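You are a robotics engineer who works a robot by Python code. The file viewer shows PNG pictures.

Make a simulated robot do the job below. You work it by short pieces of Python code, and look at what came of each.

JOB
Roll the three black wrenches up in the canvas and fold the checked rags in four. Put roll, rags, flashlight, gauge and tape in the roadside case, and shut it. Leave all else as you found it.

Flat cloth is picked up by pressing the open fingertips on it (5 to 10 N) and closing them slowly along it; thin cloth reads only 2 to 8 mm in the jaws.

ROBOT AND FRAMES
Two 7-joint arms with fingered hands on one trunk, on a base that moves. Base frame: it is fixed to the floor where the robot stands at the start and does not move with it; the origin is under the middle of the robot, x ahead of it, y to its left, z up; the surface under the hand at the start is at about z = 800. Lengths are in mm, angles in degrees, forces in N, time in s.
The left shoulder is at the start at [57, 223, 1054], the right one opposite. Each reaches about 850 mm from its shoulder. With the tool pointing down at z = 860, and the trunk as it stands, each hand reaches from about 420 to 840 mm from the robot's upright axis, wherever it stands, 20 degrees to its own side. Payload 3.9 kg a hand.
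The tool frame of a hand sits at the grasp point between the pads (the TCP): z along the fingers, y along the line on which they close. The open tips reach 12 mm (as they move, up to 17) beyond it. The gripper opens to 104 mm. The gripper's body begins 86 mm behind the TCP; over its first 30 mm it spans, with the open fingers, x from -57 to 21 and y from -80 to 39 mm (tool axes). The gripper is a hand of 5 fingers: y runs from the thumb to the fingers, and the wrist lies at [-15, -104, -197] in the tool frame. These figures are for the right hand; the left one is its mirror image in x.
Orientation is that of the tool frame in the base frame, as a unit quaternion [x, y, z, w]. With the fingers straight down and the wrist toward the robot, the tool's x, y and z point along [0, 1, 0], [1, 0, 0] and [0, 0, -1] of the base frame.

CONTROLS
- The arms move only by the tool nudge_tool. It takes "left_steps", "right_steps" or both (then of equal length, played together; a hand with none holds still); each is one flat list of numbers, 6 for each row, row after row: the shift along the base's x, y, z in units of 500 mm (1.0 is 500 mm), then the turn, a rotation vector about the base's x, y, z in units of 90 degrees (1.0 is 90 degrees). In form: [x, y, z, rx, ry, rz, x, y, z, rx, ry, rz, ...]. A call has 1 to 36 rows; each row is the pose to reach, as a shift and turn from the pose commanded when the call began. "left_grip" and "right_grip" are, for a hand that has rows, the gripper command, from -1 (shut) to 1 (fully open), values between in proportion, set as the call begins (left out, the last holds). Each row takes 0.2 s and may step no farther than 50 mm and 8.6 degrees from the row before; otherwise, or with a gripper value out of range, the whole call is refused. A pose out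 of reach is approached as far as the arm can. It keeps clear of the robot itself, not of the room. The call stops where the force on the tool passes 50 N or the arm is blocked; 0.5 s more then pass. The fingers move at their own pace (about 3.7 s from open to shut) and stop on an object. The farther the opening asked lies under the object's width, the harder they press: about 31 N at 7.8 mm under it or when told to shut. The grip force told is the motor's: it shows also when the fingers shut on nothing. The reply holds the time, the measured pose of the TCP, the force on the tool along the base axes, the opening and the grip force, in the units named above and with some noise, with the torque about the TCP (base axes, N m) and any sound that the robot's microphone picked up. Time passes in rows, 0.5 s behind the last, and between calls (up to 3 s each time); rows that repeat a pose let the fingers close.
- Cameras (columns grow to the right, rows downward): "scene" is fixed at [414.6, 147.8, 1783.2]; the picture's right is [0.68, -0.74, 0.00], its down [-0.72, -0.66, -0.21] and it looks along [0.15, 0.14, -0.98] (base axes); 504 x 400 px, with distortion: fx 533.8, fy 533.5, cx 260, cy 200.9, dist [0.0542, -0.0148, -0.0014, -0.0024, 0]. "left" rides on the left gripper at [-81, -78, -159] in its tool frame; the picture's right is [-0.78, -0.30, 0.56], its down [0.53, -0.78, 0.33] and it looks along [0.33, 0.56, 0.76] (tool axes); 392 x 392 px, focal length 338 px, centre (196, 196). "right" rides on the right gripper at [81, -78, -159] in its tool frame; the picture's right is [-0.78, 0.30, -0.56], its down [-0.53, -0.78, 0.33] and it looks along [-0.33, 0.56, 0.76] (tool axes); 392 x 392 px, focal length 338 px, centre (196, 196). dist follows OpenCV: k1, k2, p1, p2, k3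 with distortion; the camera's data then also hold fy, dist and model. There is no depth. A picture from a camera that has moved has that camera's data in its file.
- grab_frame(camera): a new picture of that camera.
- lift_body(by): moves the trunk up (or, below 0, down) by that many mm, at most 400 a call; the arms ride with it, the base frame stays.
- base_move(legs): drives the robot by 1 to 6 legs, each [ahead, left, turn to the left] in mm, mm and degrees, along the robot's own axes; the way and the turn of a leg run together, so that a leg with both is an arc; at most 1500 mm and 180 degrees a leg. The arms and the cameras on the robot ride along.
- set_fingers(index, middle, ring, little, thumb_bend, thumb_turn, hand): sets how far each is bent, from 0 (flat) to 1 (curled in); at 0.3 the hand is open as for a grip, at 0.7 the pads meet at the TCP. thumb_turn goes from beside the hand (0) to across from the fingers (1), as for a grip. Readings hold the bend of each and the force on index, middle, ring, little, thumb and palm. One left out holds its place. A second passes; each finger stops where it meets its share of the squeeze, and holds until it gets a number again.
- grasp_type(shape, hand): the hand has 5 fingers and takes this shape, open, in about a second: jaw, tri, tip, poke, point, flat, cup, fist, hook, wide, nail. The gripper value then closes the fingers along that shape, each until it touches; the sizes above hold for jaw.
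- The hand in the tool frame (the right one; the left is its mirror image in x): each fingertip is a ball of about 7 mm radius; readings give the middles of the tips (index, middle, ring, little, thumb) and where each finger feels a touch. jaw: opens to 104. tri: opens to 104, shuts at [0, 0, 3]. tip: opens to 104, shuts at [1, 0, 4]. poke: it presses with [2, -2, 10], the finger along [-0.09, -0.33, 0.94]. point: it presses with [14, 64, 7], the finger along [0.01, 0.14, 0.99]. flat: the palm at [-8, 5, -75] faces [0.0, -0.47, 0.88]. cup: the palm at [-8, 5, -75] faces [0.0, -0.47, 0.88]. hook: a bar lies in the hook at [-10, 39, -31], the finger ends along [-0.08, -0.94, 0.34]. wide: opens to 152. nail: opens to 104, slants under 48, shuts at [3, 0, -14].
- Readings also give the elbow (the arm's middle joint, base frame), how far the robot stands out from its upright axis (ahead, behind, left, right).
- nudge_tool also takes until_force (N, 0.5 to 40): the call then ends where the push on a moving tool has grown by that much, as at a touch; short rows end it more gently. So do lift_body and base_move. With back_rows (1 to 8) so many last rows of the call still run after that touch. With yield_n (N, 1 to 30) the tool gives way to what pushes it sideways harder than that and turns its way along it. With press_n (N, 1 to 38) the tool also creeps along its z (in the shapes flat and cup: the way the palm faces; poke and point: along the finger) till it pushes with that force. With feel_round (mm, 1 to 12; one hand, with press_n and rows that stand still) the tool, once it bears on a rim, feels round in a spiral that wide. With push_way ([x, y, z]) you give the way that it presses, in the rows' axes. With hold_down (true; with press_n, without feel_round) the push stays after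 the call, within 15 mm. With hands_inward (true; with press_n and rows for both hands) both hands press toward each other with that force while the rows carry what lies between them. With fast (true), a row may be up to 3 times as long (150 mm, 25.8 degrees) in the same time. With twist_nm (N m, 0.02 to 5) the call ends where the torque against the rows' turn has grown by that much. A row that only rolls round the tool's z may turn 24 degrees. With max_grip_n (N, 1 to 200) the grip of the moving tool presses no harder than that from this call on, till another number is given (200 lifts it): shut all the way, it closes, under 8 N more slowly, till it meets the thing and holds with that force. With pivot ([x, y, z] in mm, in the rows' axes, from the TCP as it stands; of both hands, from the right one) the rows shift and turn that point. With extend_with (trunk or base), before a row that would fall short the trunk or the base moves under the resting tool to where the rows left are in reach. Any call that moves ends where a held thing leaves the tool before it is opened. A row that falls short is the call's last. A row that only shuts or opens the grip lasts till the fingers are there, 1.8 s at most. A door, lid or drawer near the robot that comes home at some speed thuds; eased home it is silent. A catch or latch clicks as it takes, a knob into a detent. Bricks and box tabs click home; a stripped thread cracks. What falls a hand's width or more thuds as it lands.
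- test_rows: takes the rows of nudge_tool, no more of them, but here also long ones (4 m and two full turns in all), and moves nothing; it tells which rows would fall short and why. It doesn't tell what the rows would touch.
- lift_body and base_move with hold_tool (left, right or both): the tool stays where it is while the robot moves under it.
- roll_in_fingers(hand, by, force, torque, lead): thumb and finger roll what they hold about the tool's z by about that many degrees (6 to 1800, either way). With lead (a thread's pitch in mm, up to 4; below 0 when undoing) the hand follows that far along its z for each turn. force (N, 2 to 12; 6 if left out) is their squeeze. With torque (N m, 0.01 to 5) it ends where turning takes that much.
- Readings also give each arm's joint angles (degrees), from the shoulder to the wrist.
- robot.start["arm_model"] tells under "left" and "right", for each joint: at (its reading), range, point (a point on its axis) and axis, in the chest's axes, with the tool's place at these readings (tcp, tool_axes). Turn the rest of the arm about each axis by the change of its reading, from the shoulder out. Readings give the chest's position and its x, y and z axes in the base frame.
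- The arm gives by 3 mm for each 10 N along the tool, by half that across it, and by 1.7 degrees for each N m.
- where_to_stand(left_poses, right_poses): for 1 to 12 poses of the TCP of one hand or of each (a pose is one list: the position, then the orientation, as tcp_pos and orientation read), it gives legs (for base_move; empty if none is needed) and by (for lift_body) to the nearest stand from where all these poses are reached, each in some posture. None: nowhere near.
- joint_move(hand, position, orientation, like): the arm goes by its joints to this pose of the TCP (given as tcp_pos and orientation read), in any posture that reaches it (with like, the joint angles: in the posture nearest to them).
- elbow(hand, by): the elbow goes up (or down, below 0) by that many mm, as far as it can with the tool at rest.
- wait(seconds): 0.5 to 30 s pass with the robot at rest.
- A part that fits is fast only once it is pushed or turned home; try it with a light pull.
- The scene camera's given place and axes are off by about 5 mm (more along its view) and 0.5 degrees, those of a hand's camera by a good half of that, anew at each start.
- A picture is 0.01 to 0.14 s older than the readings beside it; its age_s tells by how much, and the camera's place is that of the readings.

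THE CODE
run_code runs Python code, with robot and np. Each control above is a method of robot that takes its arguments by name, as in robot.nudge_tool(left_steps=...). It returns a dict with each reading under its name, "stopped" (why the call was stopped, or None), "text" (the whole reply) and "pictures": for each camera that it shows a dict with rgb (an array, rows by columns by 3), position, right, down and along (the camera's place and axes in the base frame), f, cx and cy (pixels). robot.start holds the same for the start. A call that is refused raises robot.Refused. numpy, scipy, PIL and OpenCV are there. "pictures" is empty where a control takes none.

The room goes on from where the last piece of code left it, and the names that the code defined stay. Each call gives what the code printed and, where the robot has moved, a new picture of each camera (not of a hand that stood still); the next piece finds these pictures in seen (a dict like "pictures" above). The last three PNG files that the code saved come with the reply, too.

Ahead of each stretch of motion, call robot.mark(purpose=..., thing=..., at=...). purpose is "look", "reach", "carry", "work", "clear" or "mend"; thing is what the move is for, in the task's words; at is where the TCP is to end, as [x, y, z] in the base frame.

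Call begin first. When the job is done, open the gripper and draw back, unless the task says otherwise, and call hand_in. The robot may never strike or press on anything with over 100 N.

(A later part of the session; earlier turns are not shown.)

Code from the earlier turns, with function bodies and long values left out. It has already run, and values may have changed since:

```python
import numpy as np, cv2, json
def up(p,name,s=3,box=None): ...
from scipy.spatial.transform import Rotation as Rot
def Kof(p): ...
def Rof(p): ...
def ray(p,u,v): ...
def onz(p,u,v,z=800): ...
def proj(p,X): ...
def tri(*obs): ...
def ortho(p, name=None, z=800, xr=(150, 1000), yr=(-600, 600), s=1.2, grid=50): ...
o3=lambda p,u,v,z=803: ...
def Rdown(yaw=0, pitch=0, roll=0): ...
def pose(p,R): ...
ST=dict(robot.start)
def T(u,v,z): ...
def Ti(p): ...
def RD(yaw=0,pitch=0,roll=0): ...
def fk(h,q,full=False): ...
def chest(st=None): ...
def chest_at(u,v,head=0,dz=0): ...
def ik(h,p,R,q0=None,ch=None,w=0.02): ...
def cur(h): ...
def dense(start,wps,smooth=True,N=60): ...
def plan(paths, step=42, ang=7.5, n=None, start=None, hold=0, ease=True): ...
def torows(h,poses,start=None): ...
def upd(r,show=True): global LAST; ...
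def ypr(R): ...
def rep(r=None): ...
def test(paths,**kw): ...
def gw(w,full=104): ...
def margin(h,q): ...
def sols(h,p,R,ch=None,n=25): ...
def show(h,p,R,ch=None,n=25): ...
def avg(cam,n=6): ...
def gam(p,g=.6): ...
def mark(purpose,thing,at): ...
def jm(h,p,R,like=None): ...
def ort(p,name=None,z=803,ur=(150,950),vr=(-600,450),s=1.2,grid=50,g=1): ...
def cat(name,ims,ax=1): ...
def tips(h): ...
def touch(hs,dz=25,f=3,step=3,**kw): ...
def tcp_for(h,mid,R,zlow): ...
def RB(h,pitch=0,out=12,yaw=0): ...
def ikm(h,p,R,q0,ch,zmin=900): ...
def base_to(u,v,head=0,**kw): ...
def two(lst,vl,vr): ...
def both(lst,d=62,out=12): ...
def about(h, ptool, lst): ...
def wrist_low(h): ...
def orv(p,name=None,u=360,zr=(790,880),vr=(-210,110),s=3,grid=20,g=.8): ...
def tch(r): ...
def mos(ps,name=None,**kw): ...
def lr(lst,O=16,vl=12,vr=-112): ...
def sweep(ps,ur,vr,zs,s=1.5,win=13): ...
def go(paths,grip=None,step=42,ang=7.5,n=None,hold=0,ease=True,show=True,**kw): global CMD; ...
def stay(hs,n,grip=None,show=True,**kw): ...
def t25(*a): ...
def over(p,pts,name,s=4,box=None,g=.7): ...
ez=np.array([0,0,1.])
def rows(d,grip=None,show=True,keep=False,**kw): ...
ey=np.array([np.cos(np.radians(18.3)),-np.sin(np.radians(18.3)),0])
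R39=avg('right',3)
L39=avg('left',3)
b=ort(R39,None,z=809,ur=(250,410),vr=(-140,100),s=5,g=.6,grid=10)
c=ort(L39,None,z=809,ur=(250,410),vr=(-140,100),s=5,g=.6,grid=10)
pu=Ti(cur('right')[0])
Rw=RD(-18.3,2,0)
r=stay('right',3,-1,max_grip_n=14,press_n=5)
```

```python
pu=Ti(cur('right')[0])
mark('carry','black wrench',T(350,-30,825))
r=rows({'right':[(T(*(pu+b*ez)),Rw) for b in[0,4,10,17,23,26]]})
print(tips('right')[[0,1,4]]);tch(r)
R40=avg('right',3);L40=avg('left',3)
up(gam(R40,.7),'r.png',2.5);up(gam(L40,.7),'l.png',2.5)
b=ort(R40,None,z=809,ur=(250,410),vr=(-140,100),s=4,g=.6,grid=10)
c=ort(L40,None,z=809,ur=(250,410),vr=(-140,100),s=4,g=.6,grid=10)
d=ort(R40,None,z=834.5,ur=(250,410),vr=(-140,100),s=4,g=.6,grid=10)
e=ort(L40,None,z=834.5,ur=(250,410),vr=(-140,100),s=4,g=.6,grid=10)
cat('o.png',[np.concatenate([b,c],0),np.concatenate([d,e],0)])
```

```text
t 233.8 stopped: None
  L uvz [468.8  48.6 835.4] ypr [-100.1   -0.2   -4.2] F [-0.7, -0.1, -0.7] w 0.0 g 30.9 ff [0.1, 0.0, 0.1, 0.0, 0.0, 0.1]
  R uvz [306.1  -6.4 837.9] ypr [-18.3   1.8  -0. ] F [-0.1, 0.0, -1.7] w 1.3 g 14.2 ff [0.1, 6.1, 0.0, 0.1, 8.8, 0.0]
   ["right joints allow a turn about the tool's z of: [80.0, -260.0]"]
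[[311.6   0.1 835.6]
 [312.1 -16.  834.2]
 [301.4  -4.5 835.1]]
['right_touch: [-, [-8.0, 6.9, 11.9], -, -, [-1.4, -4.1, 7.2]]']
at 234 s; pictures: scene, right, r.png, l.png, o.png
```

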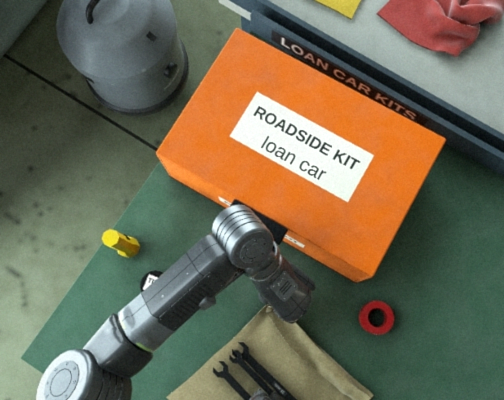

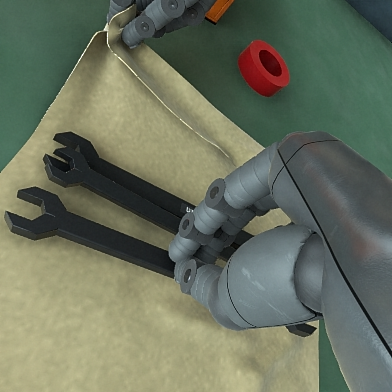

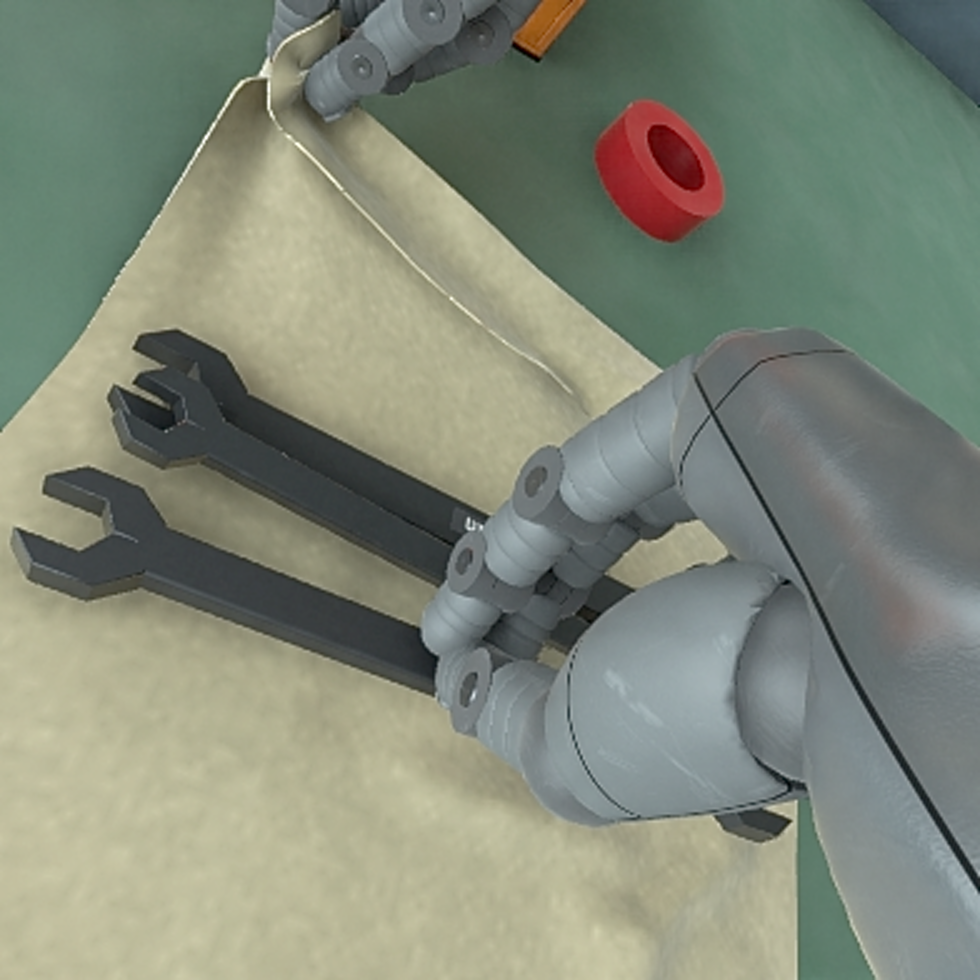

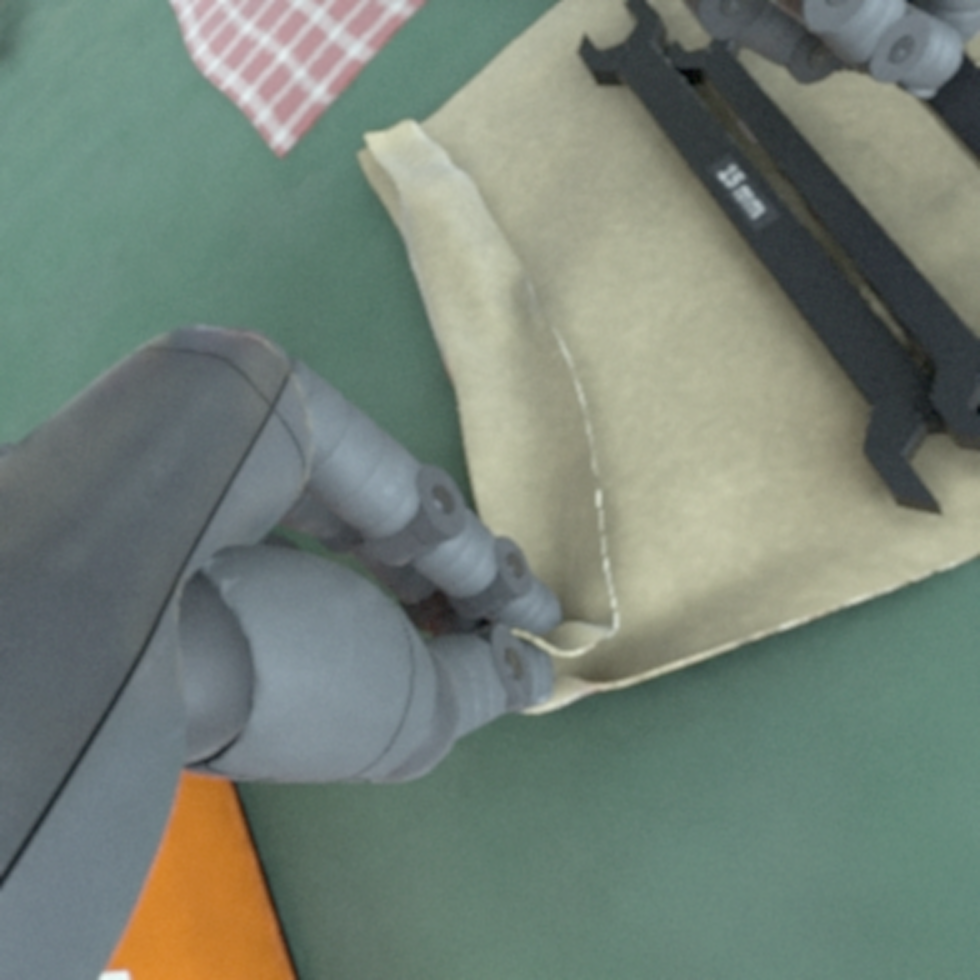

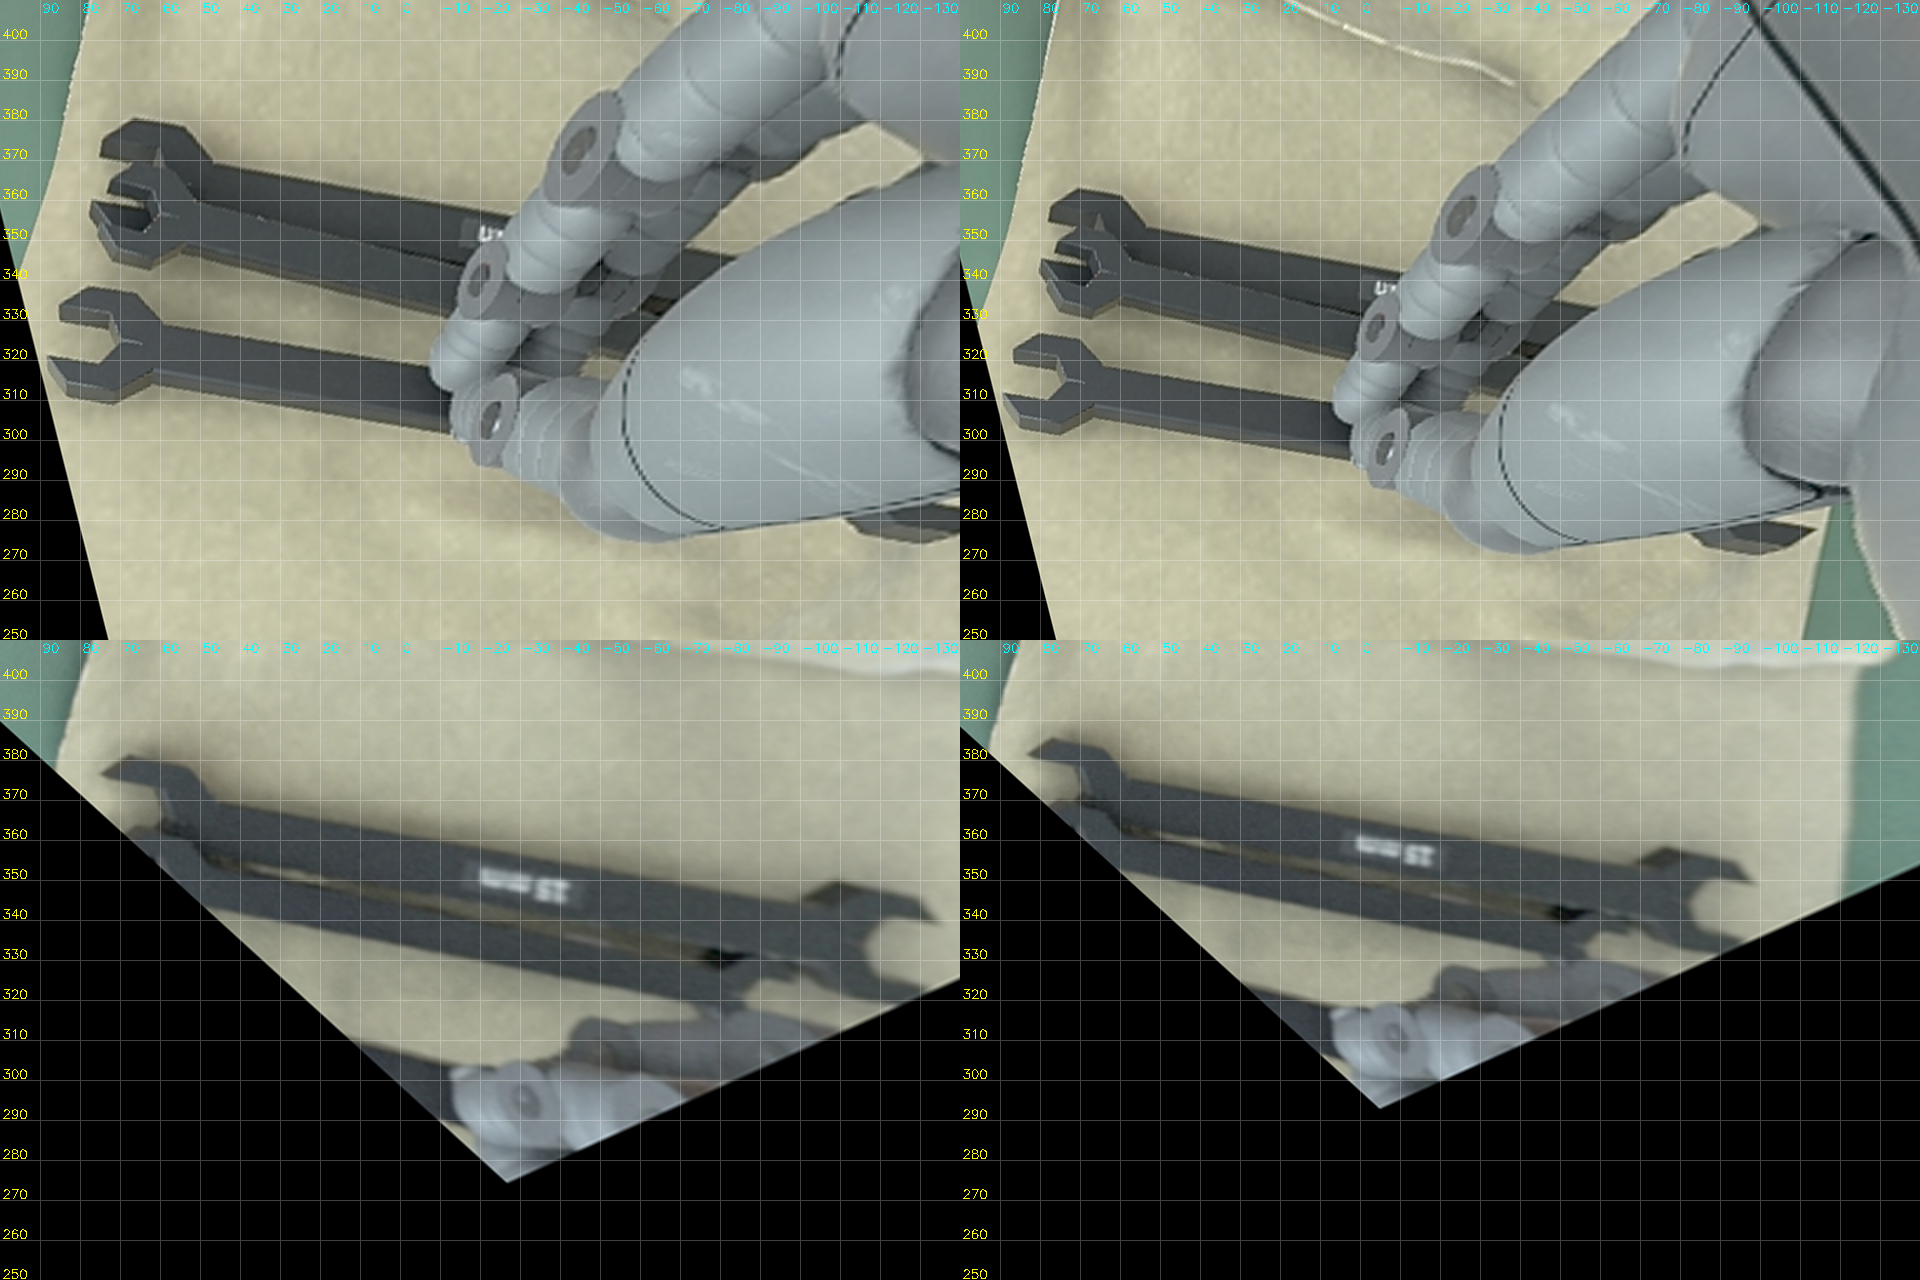

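```python
p,R=cur('right');pu=Ti(p)
eyb=T(*ey)-T(0,0,0)
R2=Rot.from_rotvec(np.radians(-1)*ez)*Rot.from_rotvec(np.radians(5)*eyb)*R
r=go({'right':[(T(315,-12,845),Rot.from_rotvec(np.radians(4)*eyb)*R),(T(338,-28,843),R2),(T(344,-32,835),R2)]},step=12,show=False)
if not r['stopped']:
    r=go({'right':[(T(344,-32,820),R2)]},step=3,until_force=2.5,ease=False)
else: rep(r)
print(tips('right')[[0,1,4]]);tch(r)
R41=avg('right',3);L41=avg('left',3)
up(gam(R41,.7),'r.png',2.5);up(gam(L41,.7),'l.png',2.5)
```

```text
t 236.7 stopped: stopped in row 4 (right hand): the force on the tool changed by as much as was asked; the commanded pose now lies on the row's line, as far along as the tool got
  L uvz [468.9  48.1 835.4] ypr [-100.1   -0.2   -4.2] F [-0.5, -0.1, -0.4] w 0.0 g 30.7 ff [0.0, 0.0, 0.1, 0.0, 0.0, 0.0]
  R uvz [344.5 -31.9 830.5] ypr [-19.3   2.2   5.1] F [-0.3, -0.1, -1.0] w 0.2 g 14.3 ff [0.1, 6.2, 0.0, 0.0, 8.9, 0.0]
   ["right joints allow a turn about the tool's z of: [80.0, -80.0]", "stopped in row 4 (right hand): the force on the tool changed by as much as was asked; the commanded pose now lies on the row's line, as far along as the tool got"]
[[349.8 -24.2 828.6]
 [349.7 -43.4 825. ]
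 [340.5 -30.9 828.5]]
['right_touch: [-, [-11.8, 6.4, 11.6], -, -, [-2.7, -4.1, 7.3]]']
at 237 s; pictures: scene, right, r.png, l.png
```

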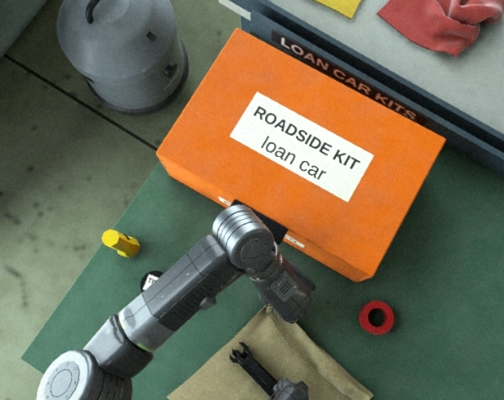

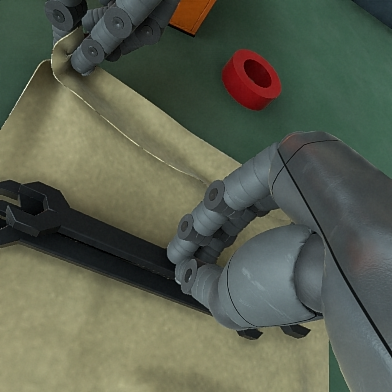

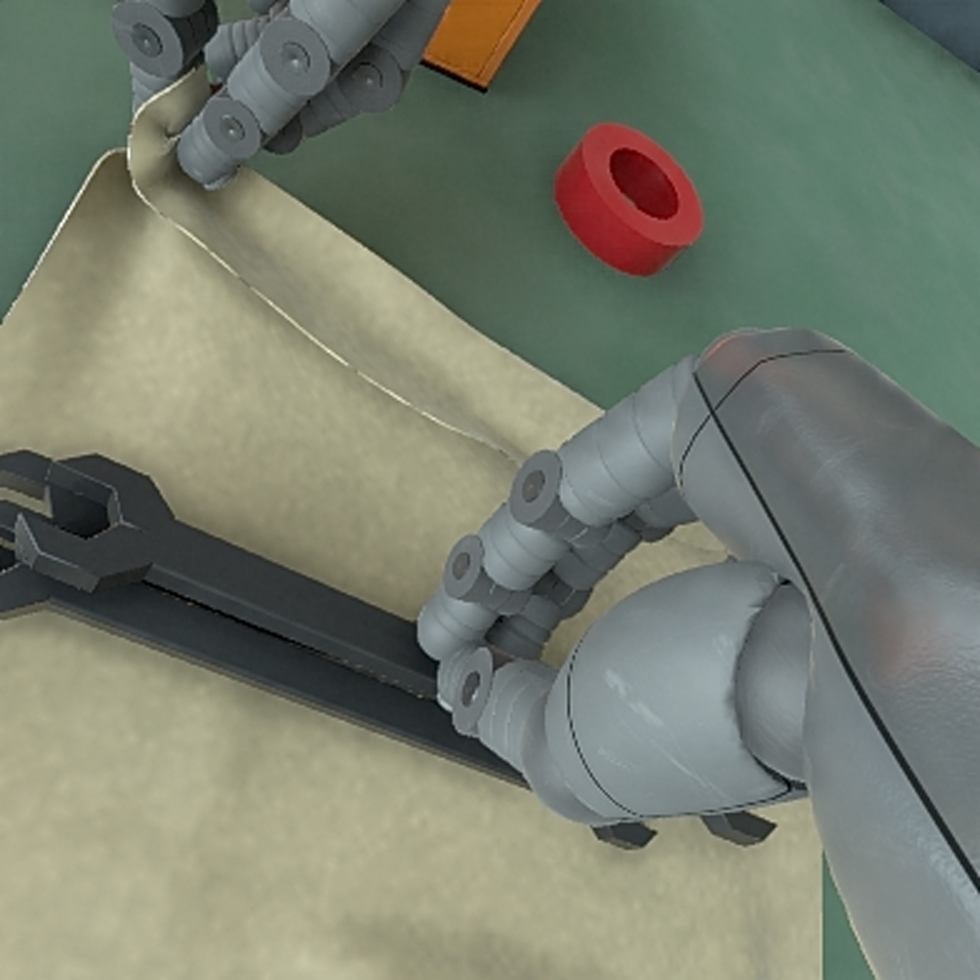

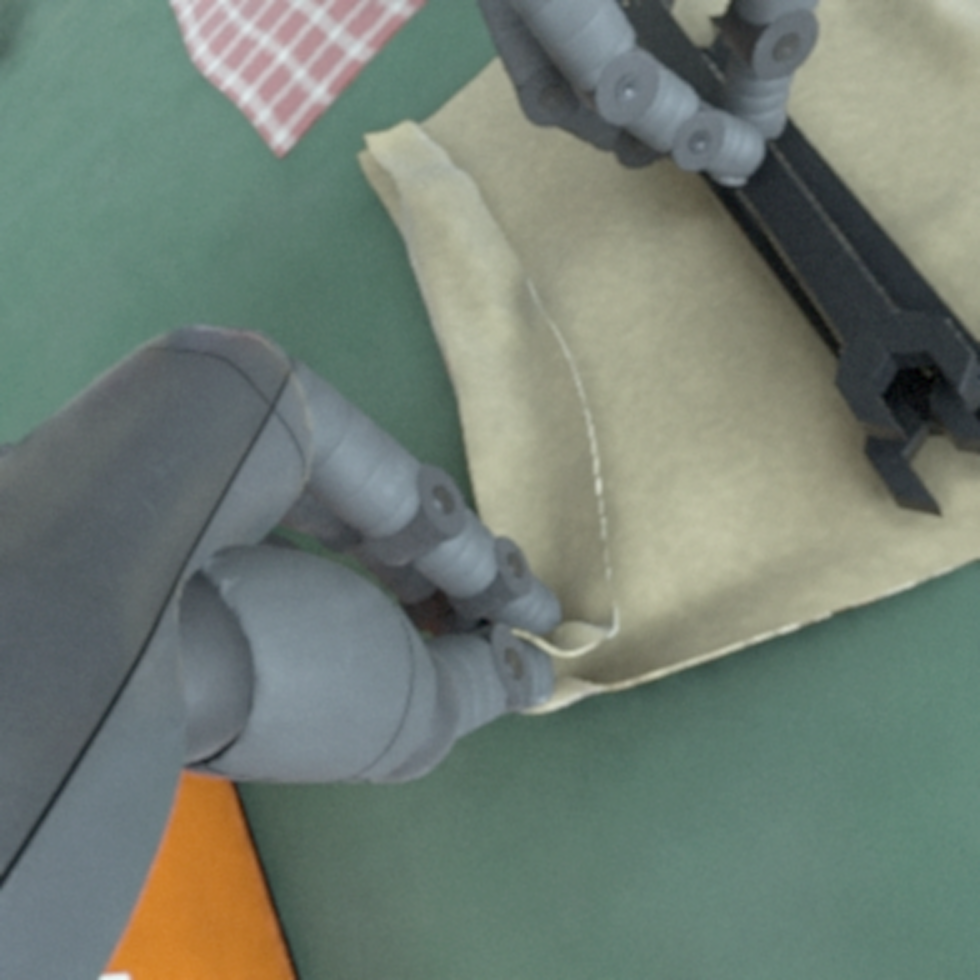

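```python
r=go({'right':[(T(344.5,-32,824),R2)]},step=2,until_force=2,ease=False)
pu=Ti(cur('right')[0])
mark('clear','black wrench',T(385,-110,880))
r=stay('right',4,gw(22),show=False)
r=go({'right':[(T(pu[0],pu[1],850),RD(-18,0,3)),(T(385,-110,880),RD(-12,0,0))]},grip={'right':gw(40)})
R42=avg('right',3);L42=avg('left',3);S42=avg('scene',3)
up(gam(R42,.7),'r.png',2.5);up(gam(L42,.7),'l.png',2.5)
a=ort(S42,None,z=812,ur=(180,520),vr=(-220,140),s=1.8,g=.7)
b=ort(R42,None,z=812,ur=(180,520),vr=(-220,140),s=1.8,g=.7)
c=ort(L42,None,z=812,ur=(180,520),vr=(-220,140),s=1.8,g=.7)
cat('o.png',[a,b,c])
```

```text
t 237.7 stopped: stopped in row 3 (right hand): the force on the tool changed by as much as was asked; the commanded pose now lies on the row's line, as far along as the tool got
  L uvz [468.8  48.2 835.4] ypr [-100.1   -0.2   -4.1] F [-0.8, -0.2, -0.4] w 0.0 g 30.8 ff [0.0, 0.0, 0.0, 0.1, 0.1, 0.0]
  R uvz [344.2 -32.5 830.5] ypr [-19.2   2.    5.1] F [-0.2, 0.2, -0.3] w 0.2 g 14.1 ff [0.1, 6.3, 0.0, 0.0, 9.1, 0.1]
   ["right joints allow a turn about the tool's z of: [80.0, -70.0]", "stopped in row 3 (right hand): the force on the tool changed by as much as was asked; the commanded pose now lies on the row's line, as far along as the tool got"]
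t 240.4 stopped: None
  L uvz [468.8  48.4 835.6] ypr [-100.1   -0.2   -4.1] F [-0.6, 0.0, -0.7] w 0.0 g 31.0 ff [0.0, 0.0, 0.1, 0.0, 0.1, 0.0]
  R uvz [ 385.6 -109.7  880.6] ypr [-12.    0.   -0.2] F [0.1, 0.1, -0.1] w 37.8 g 0.0 ff [0.0, 0.0, 0.0, 0.1, 0.1, 0.0]
   ["right joints allow a turn about the tool's z of: [120.0, -210.0]"]
at 240 s; pictures: scene, right, r.png, l.png, o.png
```

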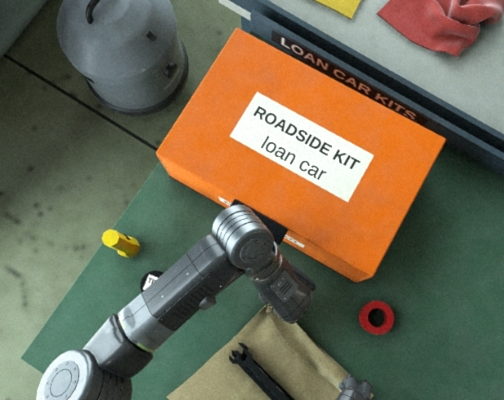

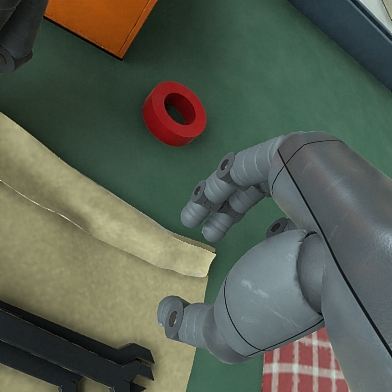

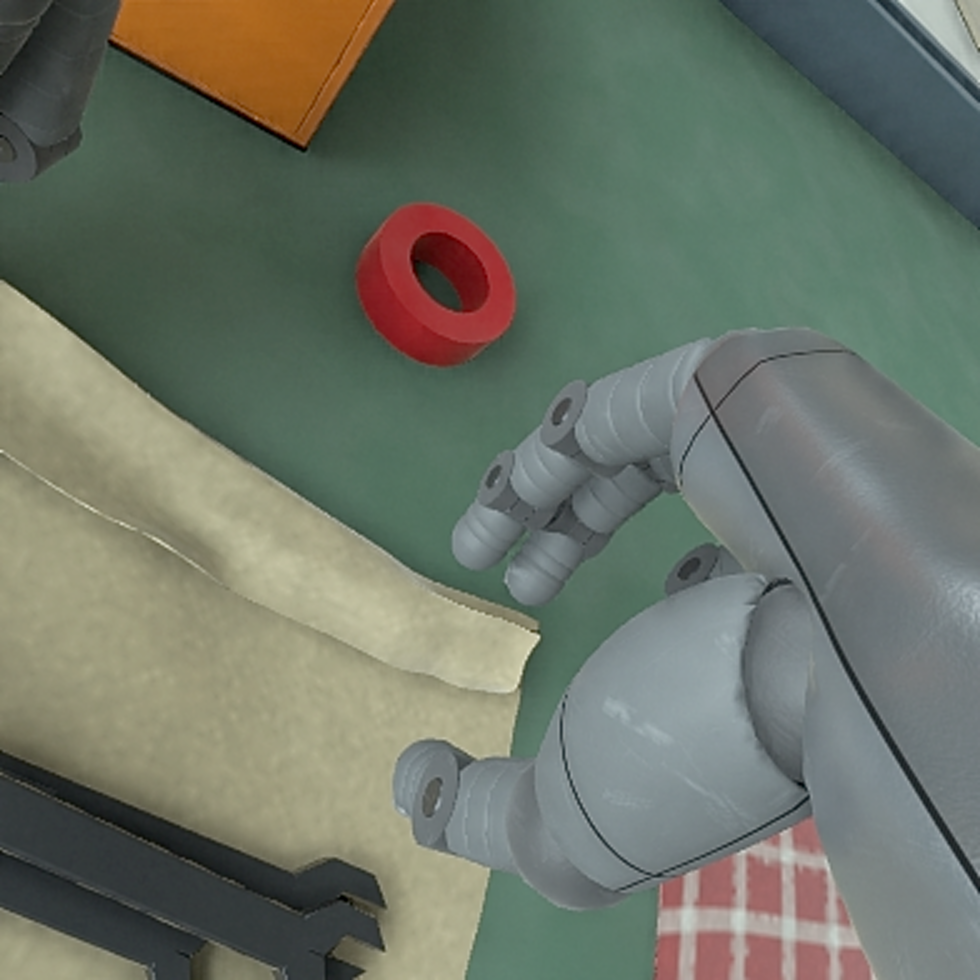

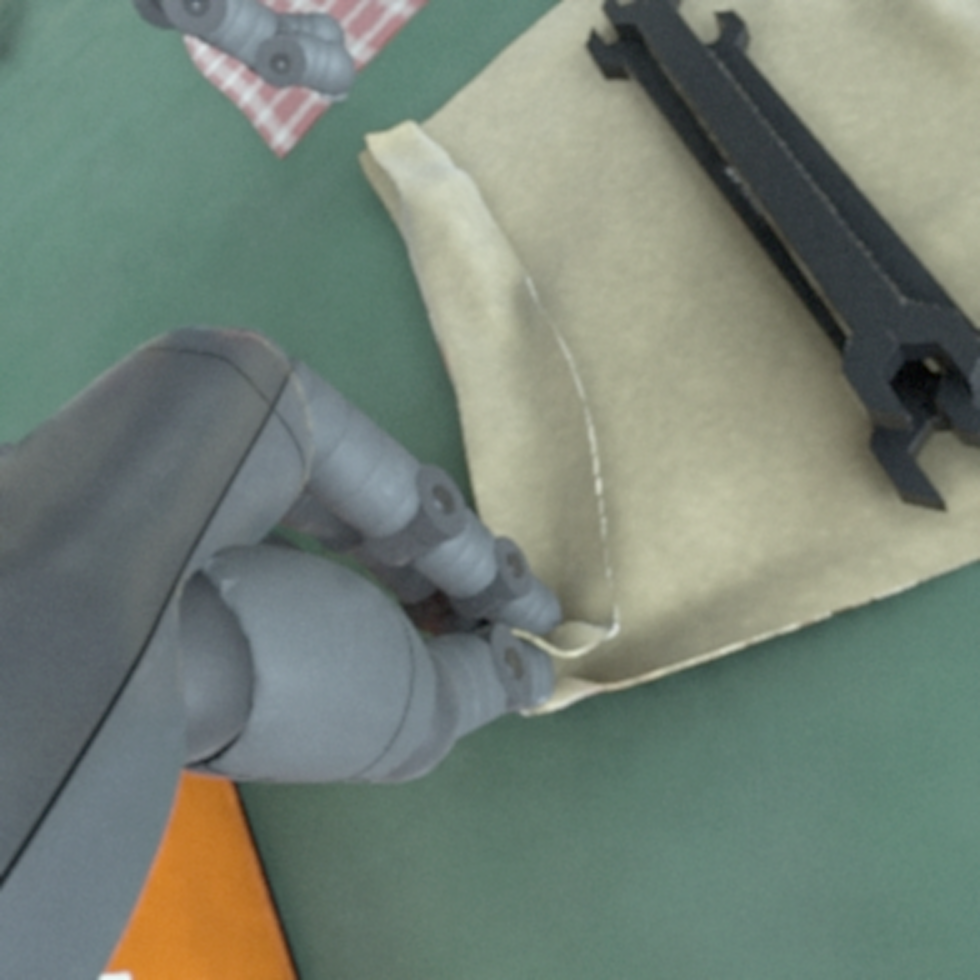

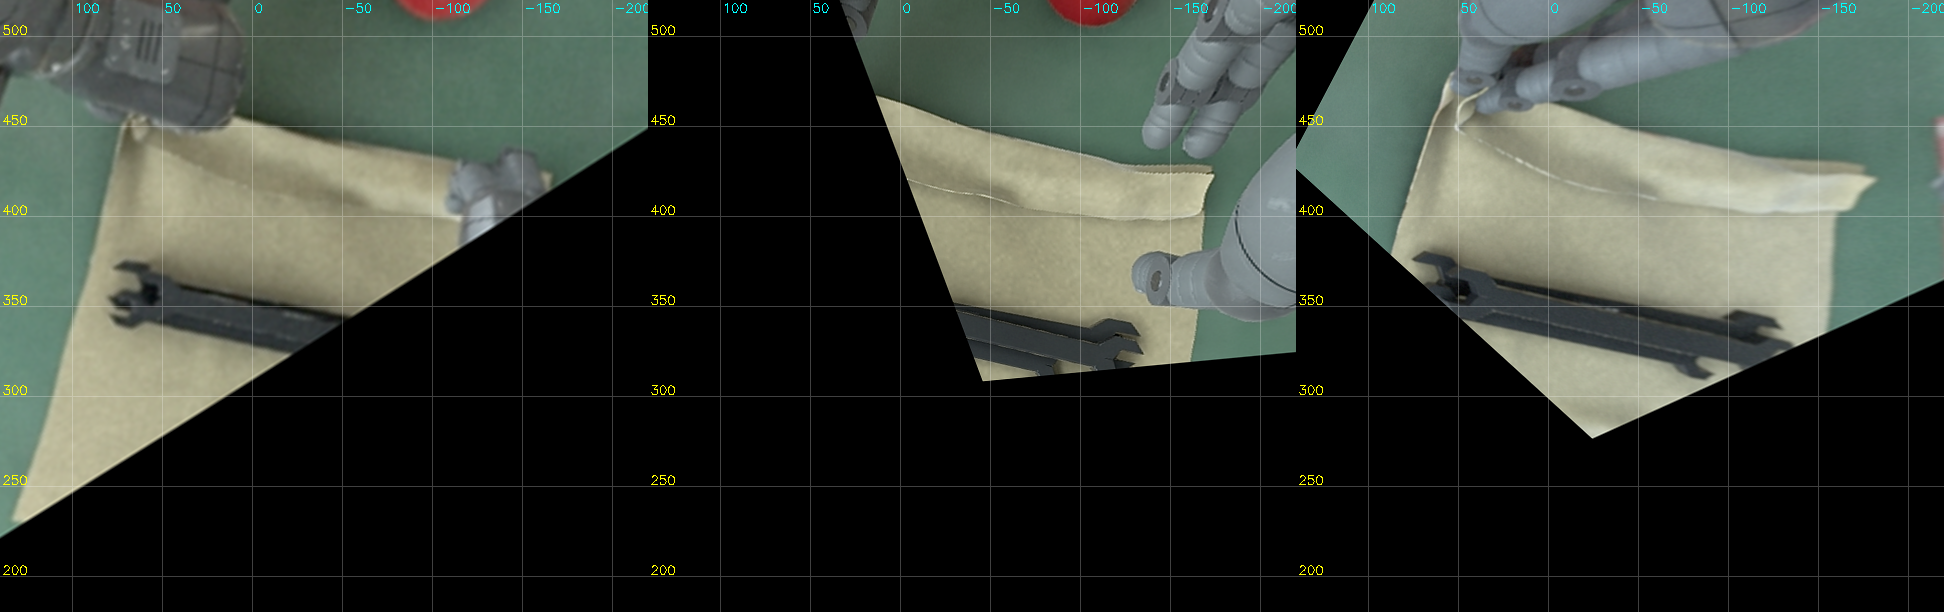

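```python
print(t25((R42,517,690),(L42,415,122)))
print(t25((R42,540,636),(L42,365,136)))
print(t25((R42,538,624),(L42,359,156)))
# hem edge curve by stereo: intersect right-camera edge rays with left-camera edge polyline
Redge=[(517,690),(480,692),(440,682),(400,668),(350,645),(300,621),(230,588),(170,548),(110,521),(50,482),(3,452)]
Ledge=np.array([(415,122),(440,146),(470,176),(495,222),(527,275),(550,322),(575,370),(590,430),(598,490),(603,550),(616,625)],float)
from scipy.interpolate import interp1d
Ld=interp1d(np.arange(len(Ledge)),Ledge,axis=0)(np.linspace(0,len(Ledge)-1,200))
for q in Redge:
    res=[t25((R42,*q),(L42,*l)) for l in Ld]
    k=int(np.argmin([r[1][0]+(0 if 800<r[0][2]<870 else 50) for r in res]));print(q,res[k])
zs=np.arange(798,856,1.)
Z,Q=sweep([R42,L42],(340,480),(-180,20),zs)
for u in (450,440,430,420,410,400,390,380,370,360): print(u,[ (int(Z[int((480-u)*1.5),int((20-v)*1.5)]),round(float(Q[int((480-u)*1.5),int((20-v)*1.5)]),1)) for v in (-20,-40,-60,-80,-100,-120,-140)])
```

```text
(array([ 402.9, -169.6,  808.9]), [0.4, 0.4])
(array([ 420.3, -170.1,  818.6]), [0.3, 0.3])
(array([ 427.2, -173.4,  812.3]), [0.5, 0.5])
(517, 690) (array([ 402.9, -169.6,  808.9]), [0.4, 0.4])
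(480, 692) (array([ 401.4, -160.7,  800.7]), [0.1, 0.1])
(440, 682) (array([ 400.8, -145.5,  800.1]), [0.0, 0.0])
(400, 668) (array([ 400.7, -129.3,  802.4]), [0.0, 0.0])
(350, 645) (array([ 403.4, -111.7,  801.3]), [0.2, 0.2])
(300, 621) (array([405.9, -94.4, 800.9]), [0.1, 0.1])
(230, 588) (array([409. , -71.7, 800.1]), [0.0, 0.0])
(170, 548) (array([411.2, -50.7, 809.6]), [0.0, 0.0])
(110, 521) (array([414.7, -34.4, 805.1]), [0.0, 0.0])
(50, 482) (array([417.2, -17.2, 811.1]), [0.0, 0.0])
(3, 452) (array([423.9,  -4.4, 804.1]), [0.3, 0.3])
450 [(804, 0.9), (799, 0.9), (807, 1.0), (804, 1.0), (801, 1.0), (798, 1.0), (810, 0.3)]
440 [(819, 0.8), (809, 0.9), (808, 1.0), (804, 0.9), (802, 1.0), (799, 1.0), (798, 0.9)]
430 [(813, 0.7), (811, 0.8), (813, 0.9), (812, 0.8), (806, 0.8), (801, 0.9), (798, 0.6)]
420 [(807, 0.7), (811, 0.8), (809, 0.9), (812, 0.8), (813, 0.8), (825, 0.7), (815, 0.8)]
410 [(855, 0.6), (839, 0.7), (829, 0.7), (800, 0.8), (799, 0.8), (800, 0.9), (810, 0.5)]
400 [(809, 0.5), (809, 0.8), (807, 0.5), (801, 0.9), (801, 0.9), (801, 1.0), (802, 0.9)]
390 [(807, 0.5), (807, 0.4), (806, 0.4), (802, 0.7), (801, 0.7), (802, 0.8), (802, 0.6)]
380 [(855, 0.4), (806, 0.5), (805, 0.7), (802, 0.4), (801, 0.5), (801, 0.5), (802, 0.6)]
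370 [(855, 0.3), (804, 0.5), (804, 0.6), (805, 0.4), (801, 0.7), (801, 0.5), (852, 0.6)]
360 [(836, 0.2), (802, 0.8), (804, 0.9), (803, 0.8), (801, 0.6), (801, 0.7), (829, 0.3)]
at 240 s; pictures: none, as the robot has not moved
```

```python
upd(robot.grasp_type(shape='jaw',hand='right'),False)
Rp=RD(-7,-11,0)
mark('reach','canvas',T(426,-120,815))
r=go({'right':[(T(415,-117,862),RD(-8,-7,0)),(T(427,-120,832),Rp)]},grip={'right':gw(28)},n=13,max_grip_n=200)
print(tips('right'))
R43=avg('right',3);L43=avg('left',3)
t=tips('right');dz=t[0][2]-807.5
pts=[(*t[i][:2],t[i][2]-dz,7) for i in (0,1,2,4)]
a=over(R43,pts,None,2.5);b=over(L43,pts,None,2.5);cat('o.png',[a,b])
```

```text
t 244.8 stopped: None
  L uvz [469.   47.9 835.1] ypr [-100.1   -0.2   -4.2] F [-0.8, 0.1, -0.5] w 0.0 g 30.9 ff [0.0, 0.0, 0.0, 0.0, 0.0, 0.0]
  R uvz [ 426.6 -119.9  831.6] ypr [ -7.  -11.    0.2] F [-0.2, 0.1, -0.5] w 27.3 g 0.1 ff [0.1, 0.0, 0.1, 0.1, 0.0, 0.1]
   ["right joints allow a turn about the tool's z of: [90.0, -120.0]"]
[[ 447.1 -116.9  823.8]
 [ 444.8 -133.6  823.8]
 [ 444.7 -149.1  827. ]
 [ 447.2 -165.4  838.5]
 [ 404.6 -116.9  833.4]]
at 245 s; pictures: scene, right, o.png
```

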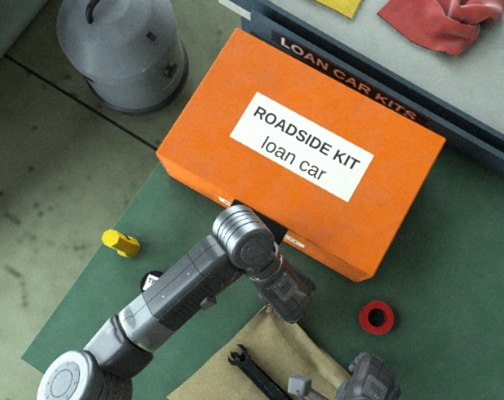

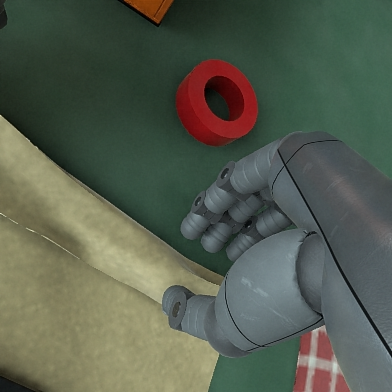

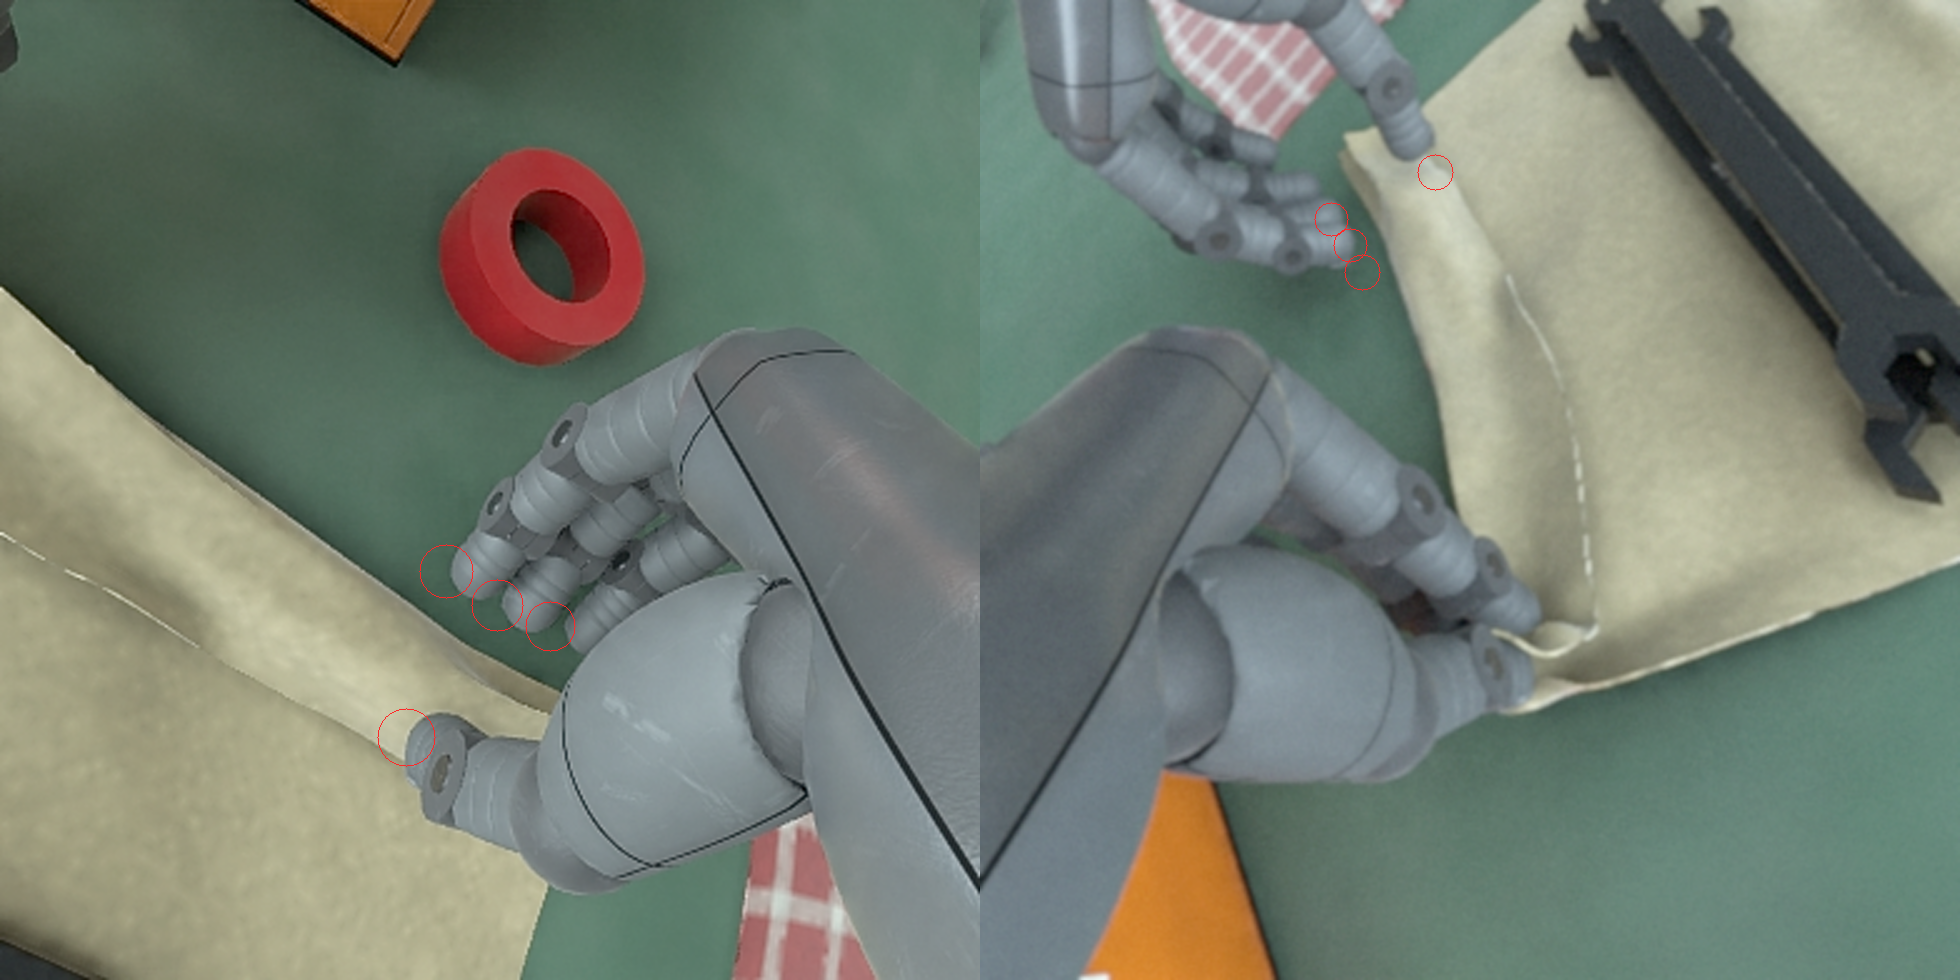

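```python
Rp=RD(-7,-5,0)
r=go({'right':[(T(427,-120,813),Rp)]},step=5,until_force=3,ease=False,show=False)
print(tips('right')[[0,1,4]])
pu=Ti(cur('right')[0])
mark('work','canvas',T(419,-119,812))
r=rows({'right':[(T(pu[0]-a,pu[1]+a*.12,pu[2]),Rp) for a in (0,2,4,6,8,9,9,9)]},grip={'right':-1},press_n=4,max_grip_n=200)
print(tips('right')[[0,1,4]]);tch(r)
R43=avg('right',3);L43=avg('left',3)
up(gam(R43,.8),'r.png',2.5);up(gam(L43,.8),'l.png',2.5)
```

```text
[[ 448.2 -117.   808.1]
 [ 445.8 -133.7  808.1]
 [ 404.9 -116.8  813.5]]
t 248.0 stopped: None
  L uvz [468.7  47.9 835.3] ypr [-100.1   -0.2   -4.2] F [-0.9, -0.3, -0.4] w 0.0 g 31.3 ff [0.0, 0.1, 0.0, 0.0, 0.0, 0.0]
  R uvz [ 418.1 -118.6  812.4] ypr [-7.  -4.7  0.1] F [-0.1, -0.2, 3.7] w 0.0 g 31.1 ff [3.1, 0.0, 0.0, 0.1, 0.0, 0.0]
   ["right joints allow a turn about the tool's z of: [110.0, -140.0]"]
[[ 422.9 -112.8  806.5]
 [ 417.3 -129.7  808.2]
 [ 411.2 -117.7  809.1]]
['right_touch: [[8.1, 6.5, 11.6], -, -, -, -]']
at 248 s; pictures: scene, right, r.png, l.png
```

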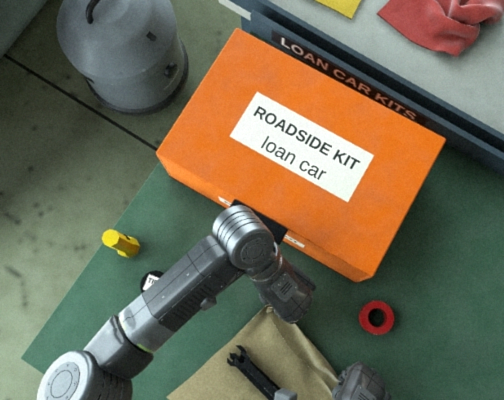

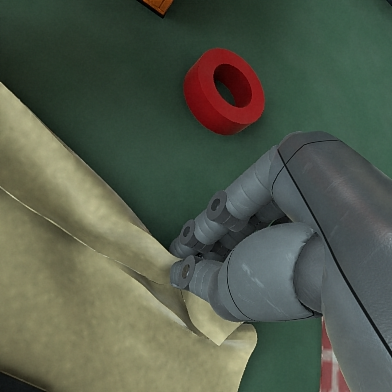

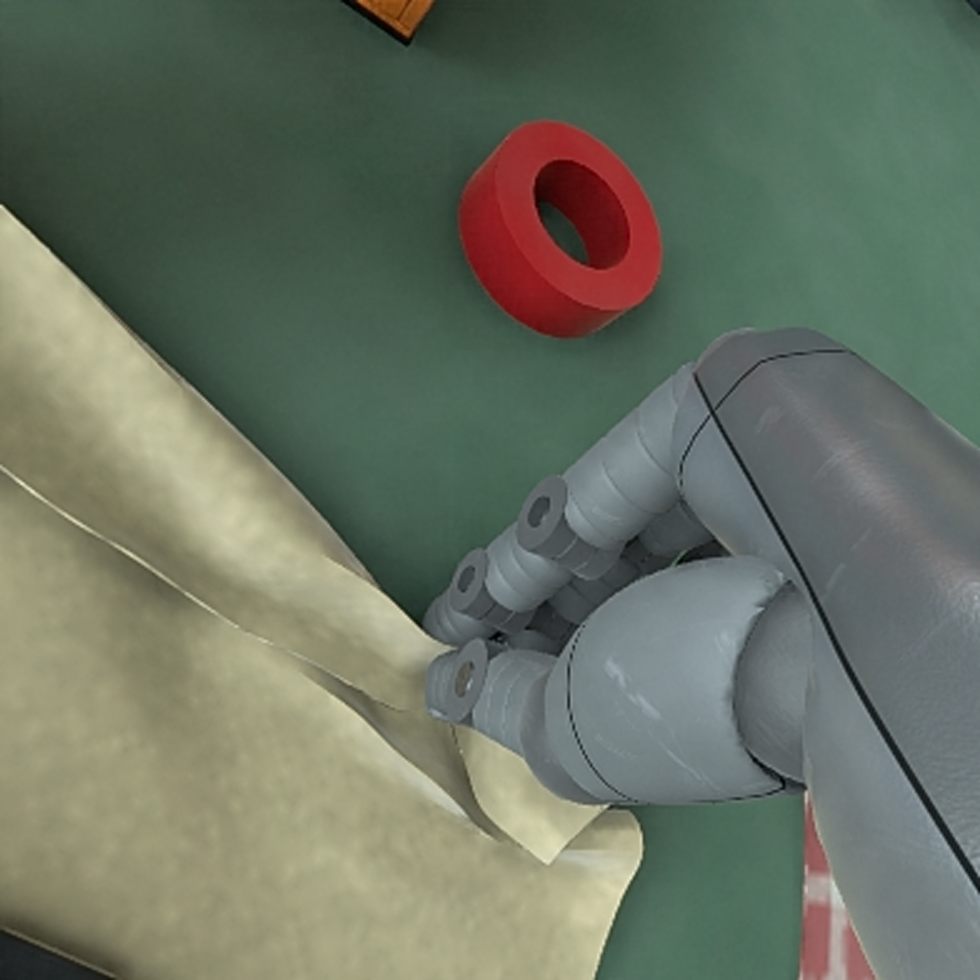

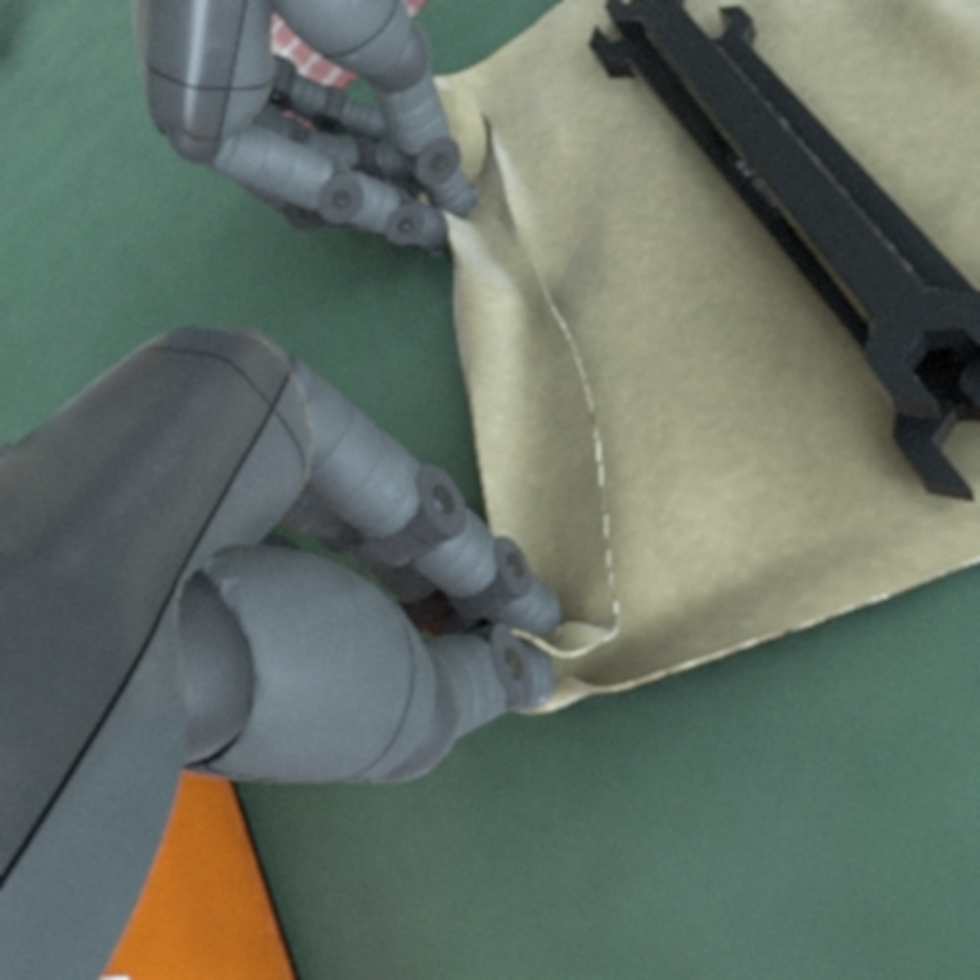

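```python
S43=avg('scene',3)
a=ort(S43,None,z=812,ur=(260,480),vr=(-190,120),s=3,g=.7,grid=20)
c=ort(L43,None,z=812,ur=(260,480),vr=(-190,120),s=3,g=.7,grid=20)
cat('o.png',[a,c])
fold={'left':[(T(440,53,866),RD(-100,0,5)),(T(390,63,890),RD(-100,0,20)),(T(340,73,878),RD(-100,0,36)),(T(308,80,845),RD(-100,0,44))],
      'right':[(T(408,-118,846),RD(-8,4,0)),(T(365,-110,872),RD(-9,20,0)),(T(322,-102,864),RD(-10,36,0)),(T(298,-97,840),RD(-10,44,0))]}
r=test(fold,step=25)
for h in fold:
    try: print(h,ikm(h,*fold[h][-1]) if False else '')
    except Exception as e: print(e)
print(ST['left_joint angles'],ST['right_joint angles'])
```

```text
10 rows: every row is in reach
left fingertips at the last pose, as now bent (base frame): [[286.0, 128.0, 836.0], [297.0, 130.0, 847.0], [307.0, 134.0, 864.0], [310.0, 132.0, 883.0], [290.0, 139.0, 842.0]]
right fingertips at the last pose, as now bent (base frame): [[316.0, -35.0, 837.0], [314.0, -52.0, 836.0], [311.0, -69.0, 837.0], [303.0, -85.0, 848.0], [308.0, -41.0, 830.0]]
left 
right 
[88.0, 9.9, -52.7, 32.0, 91.1, -96.0, -78.1] [108.5, 23.5, -108.9, 94.6, 63.7, -69.1, 86.6]
at 248 s; pictures: scene, o.png
```

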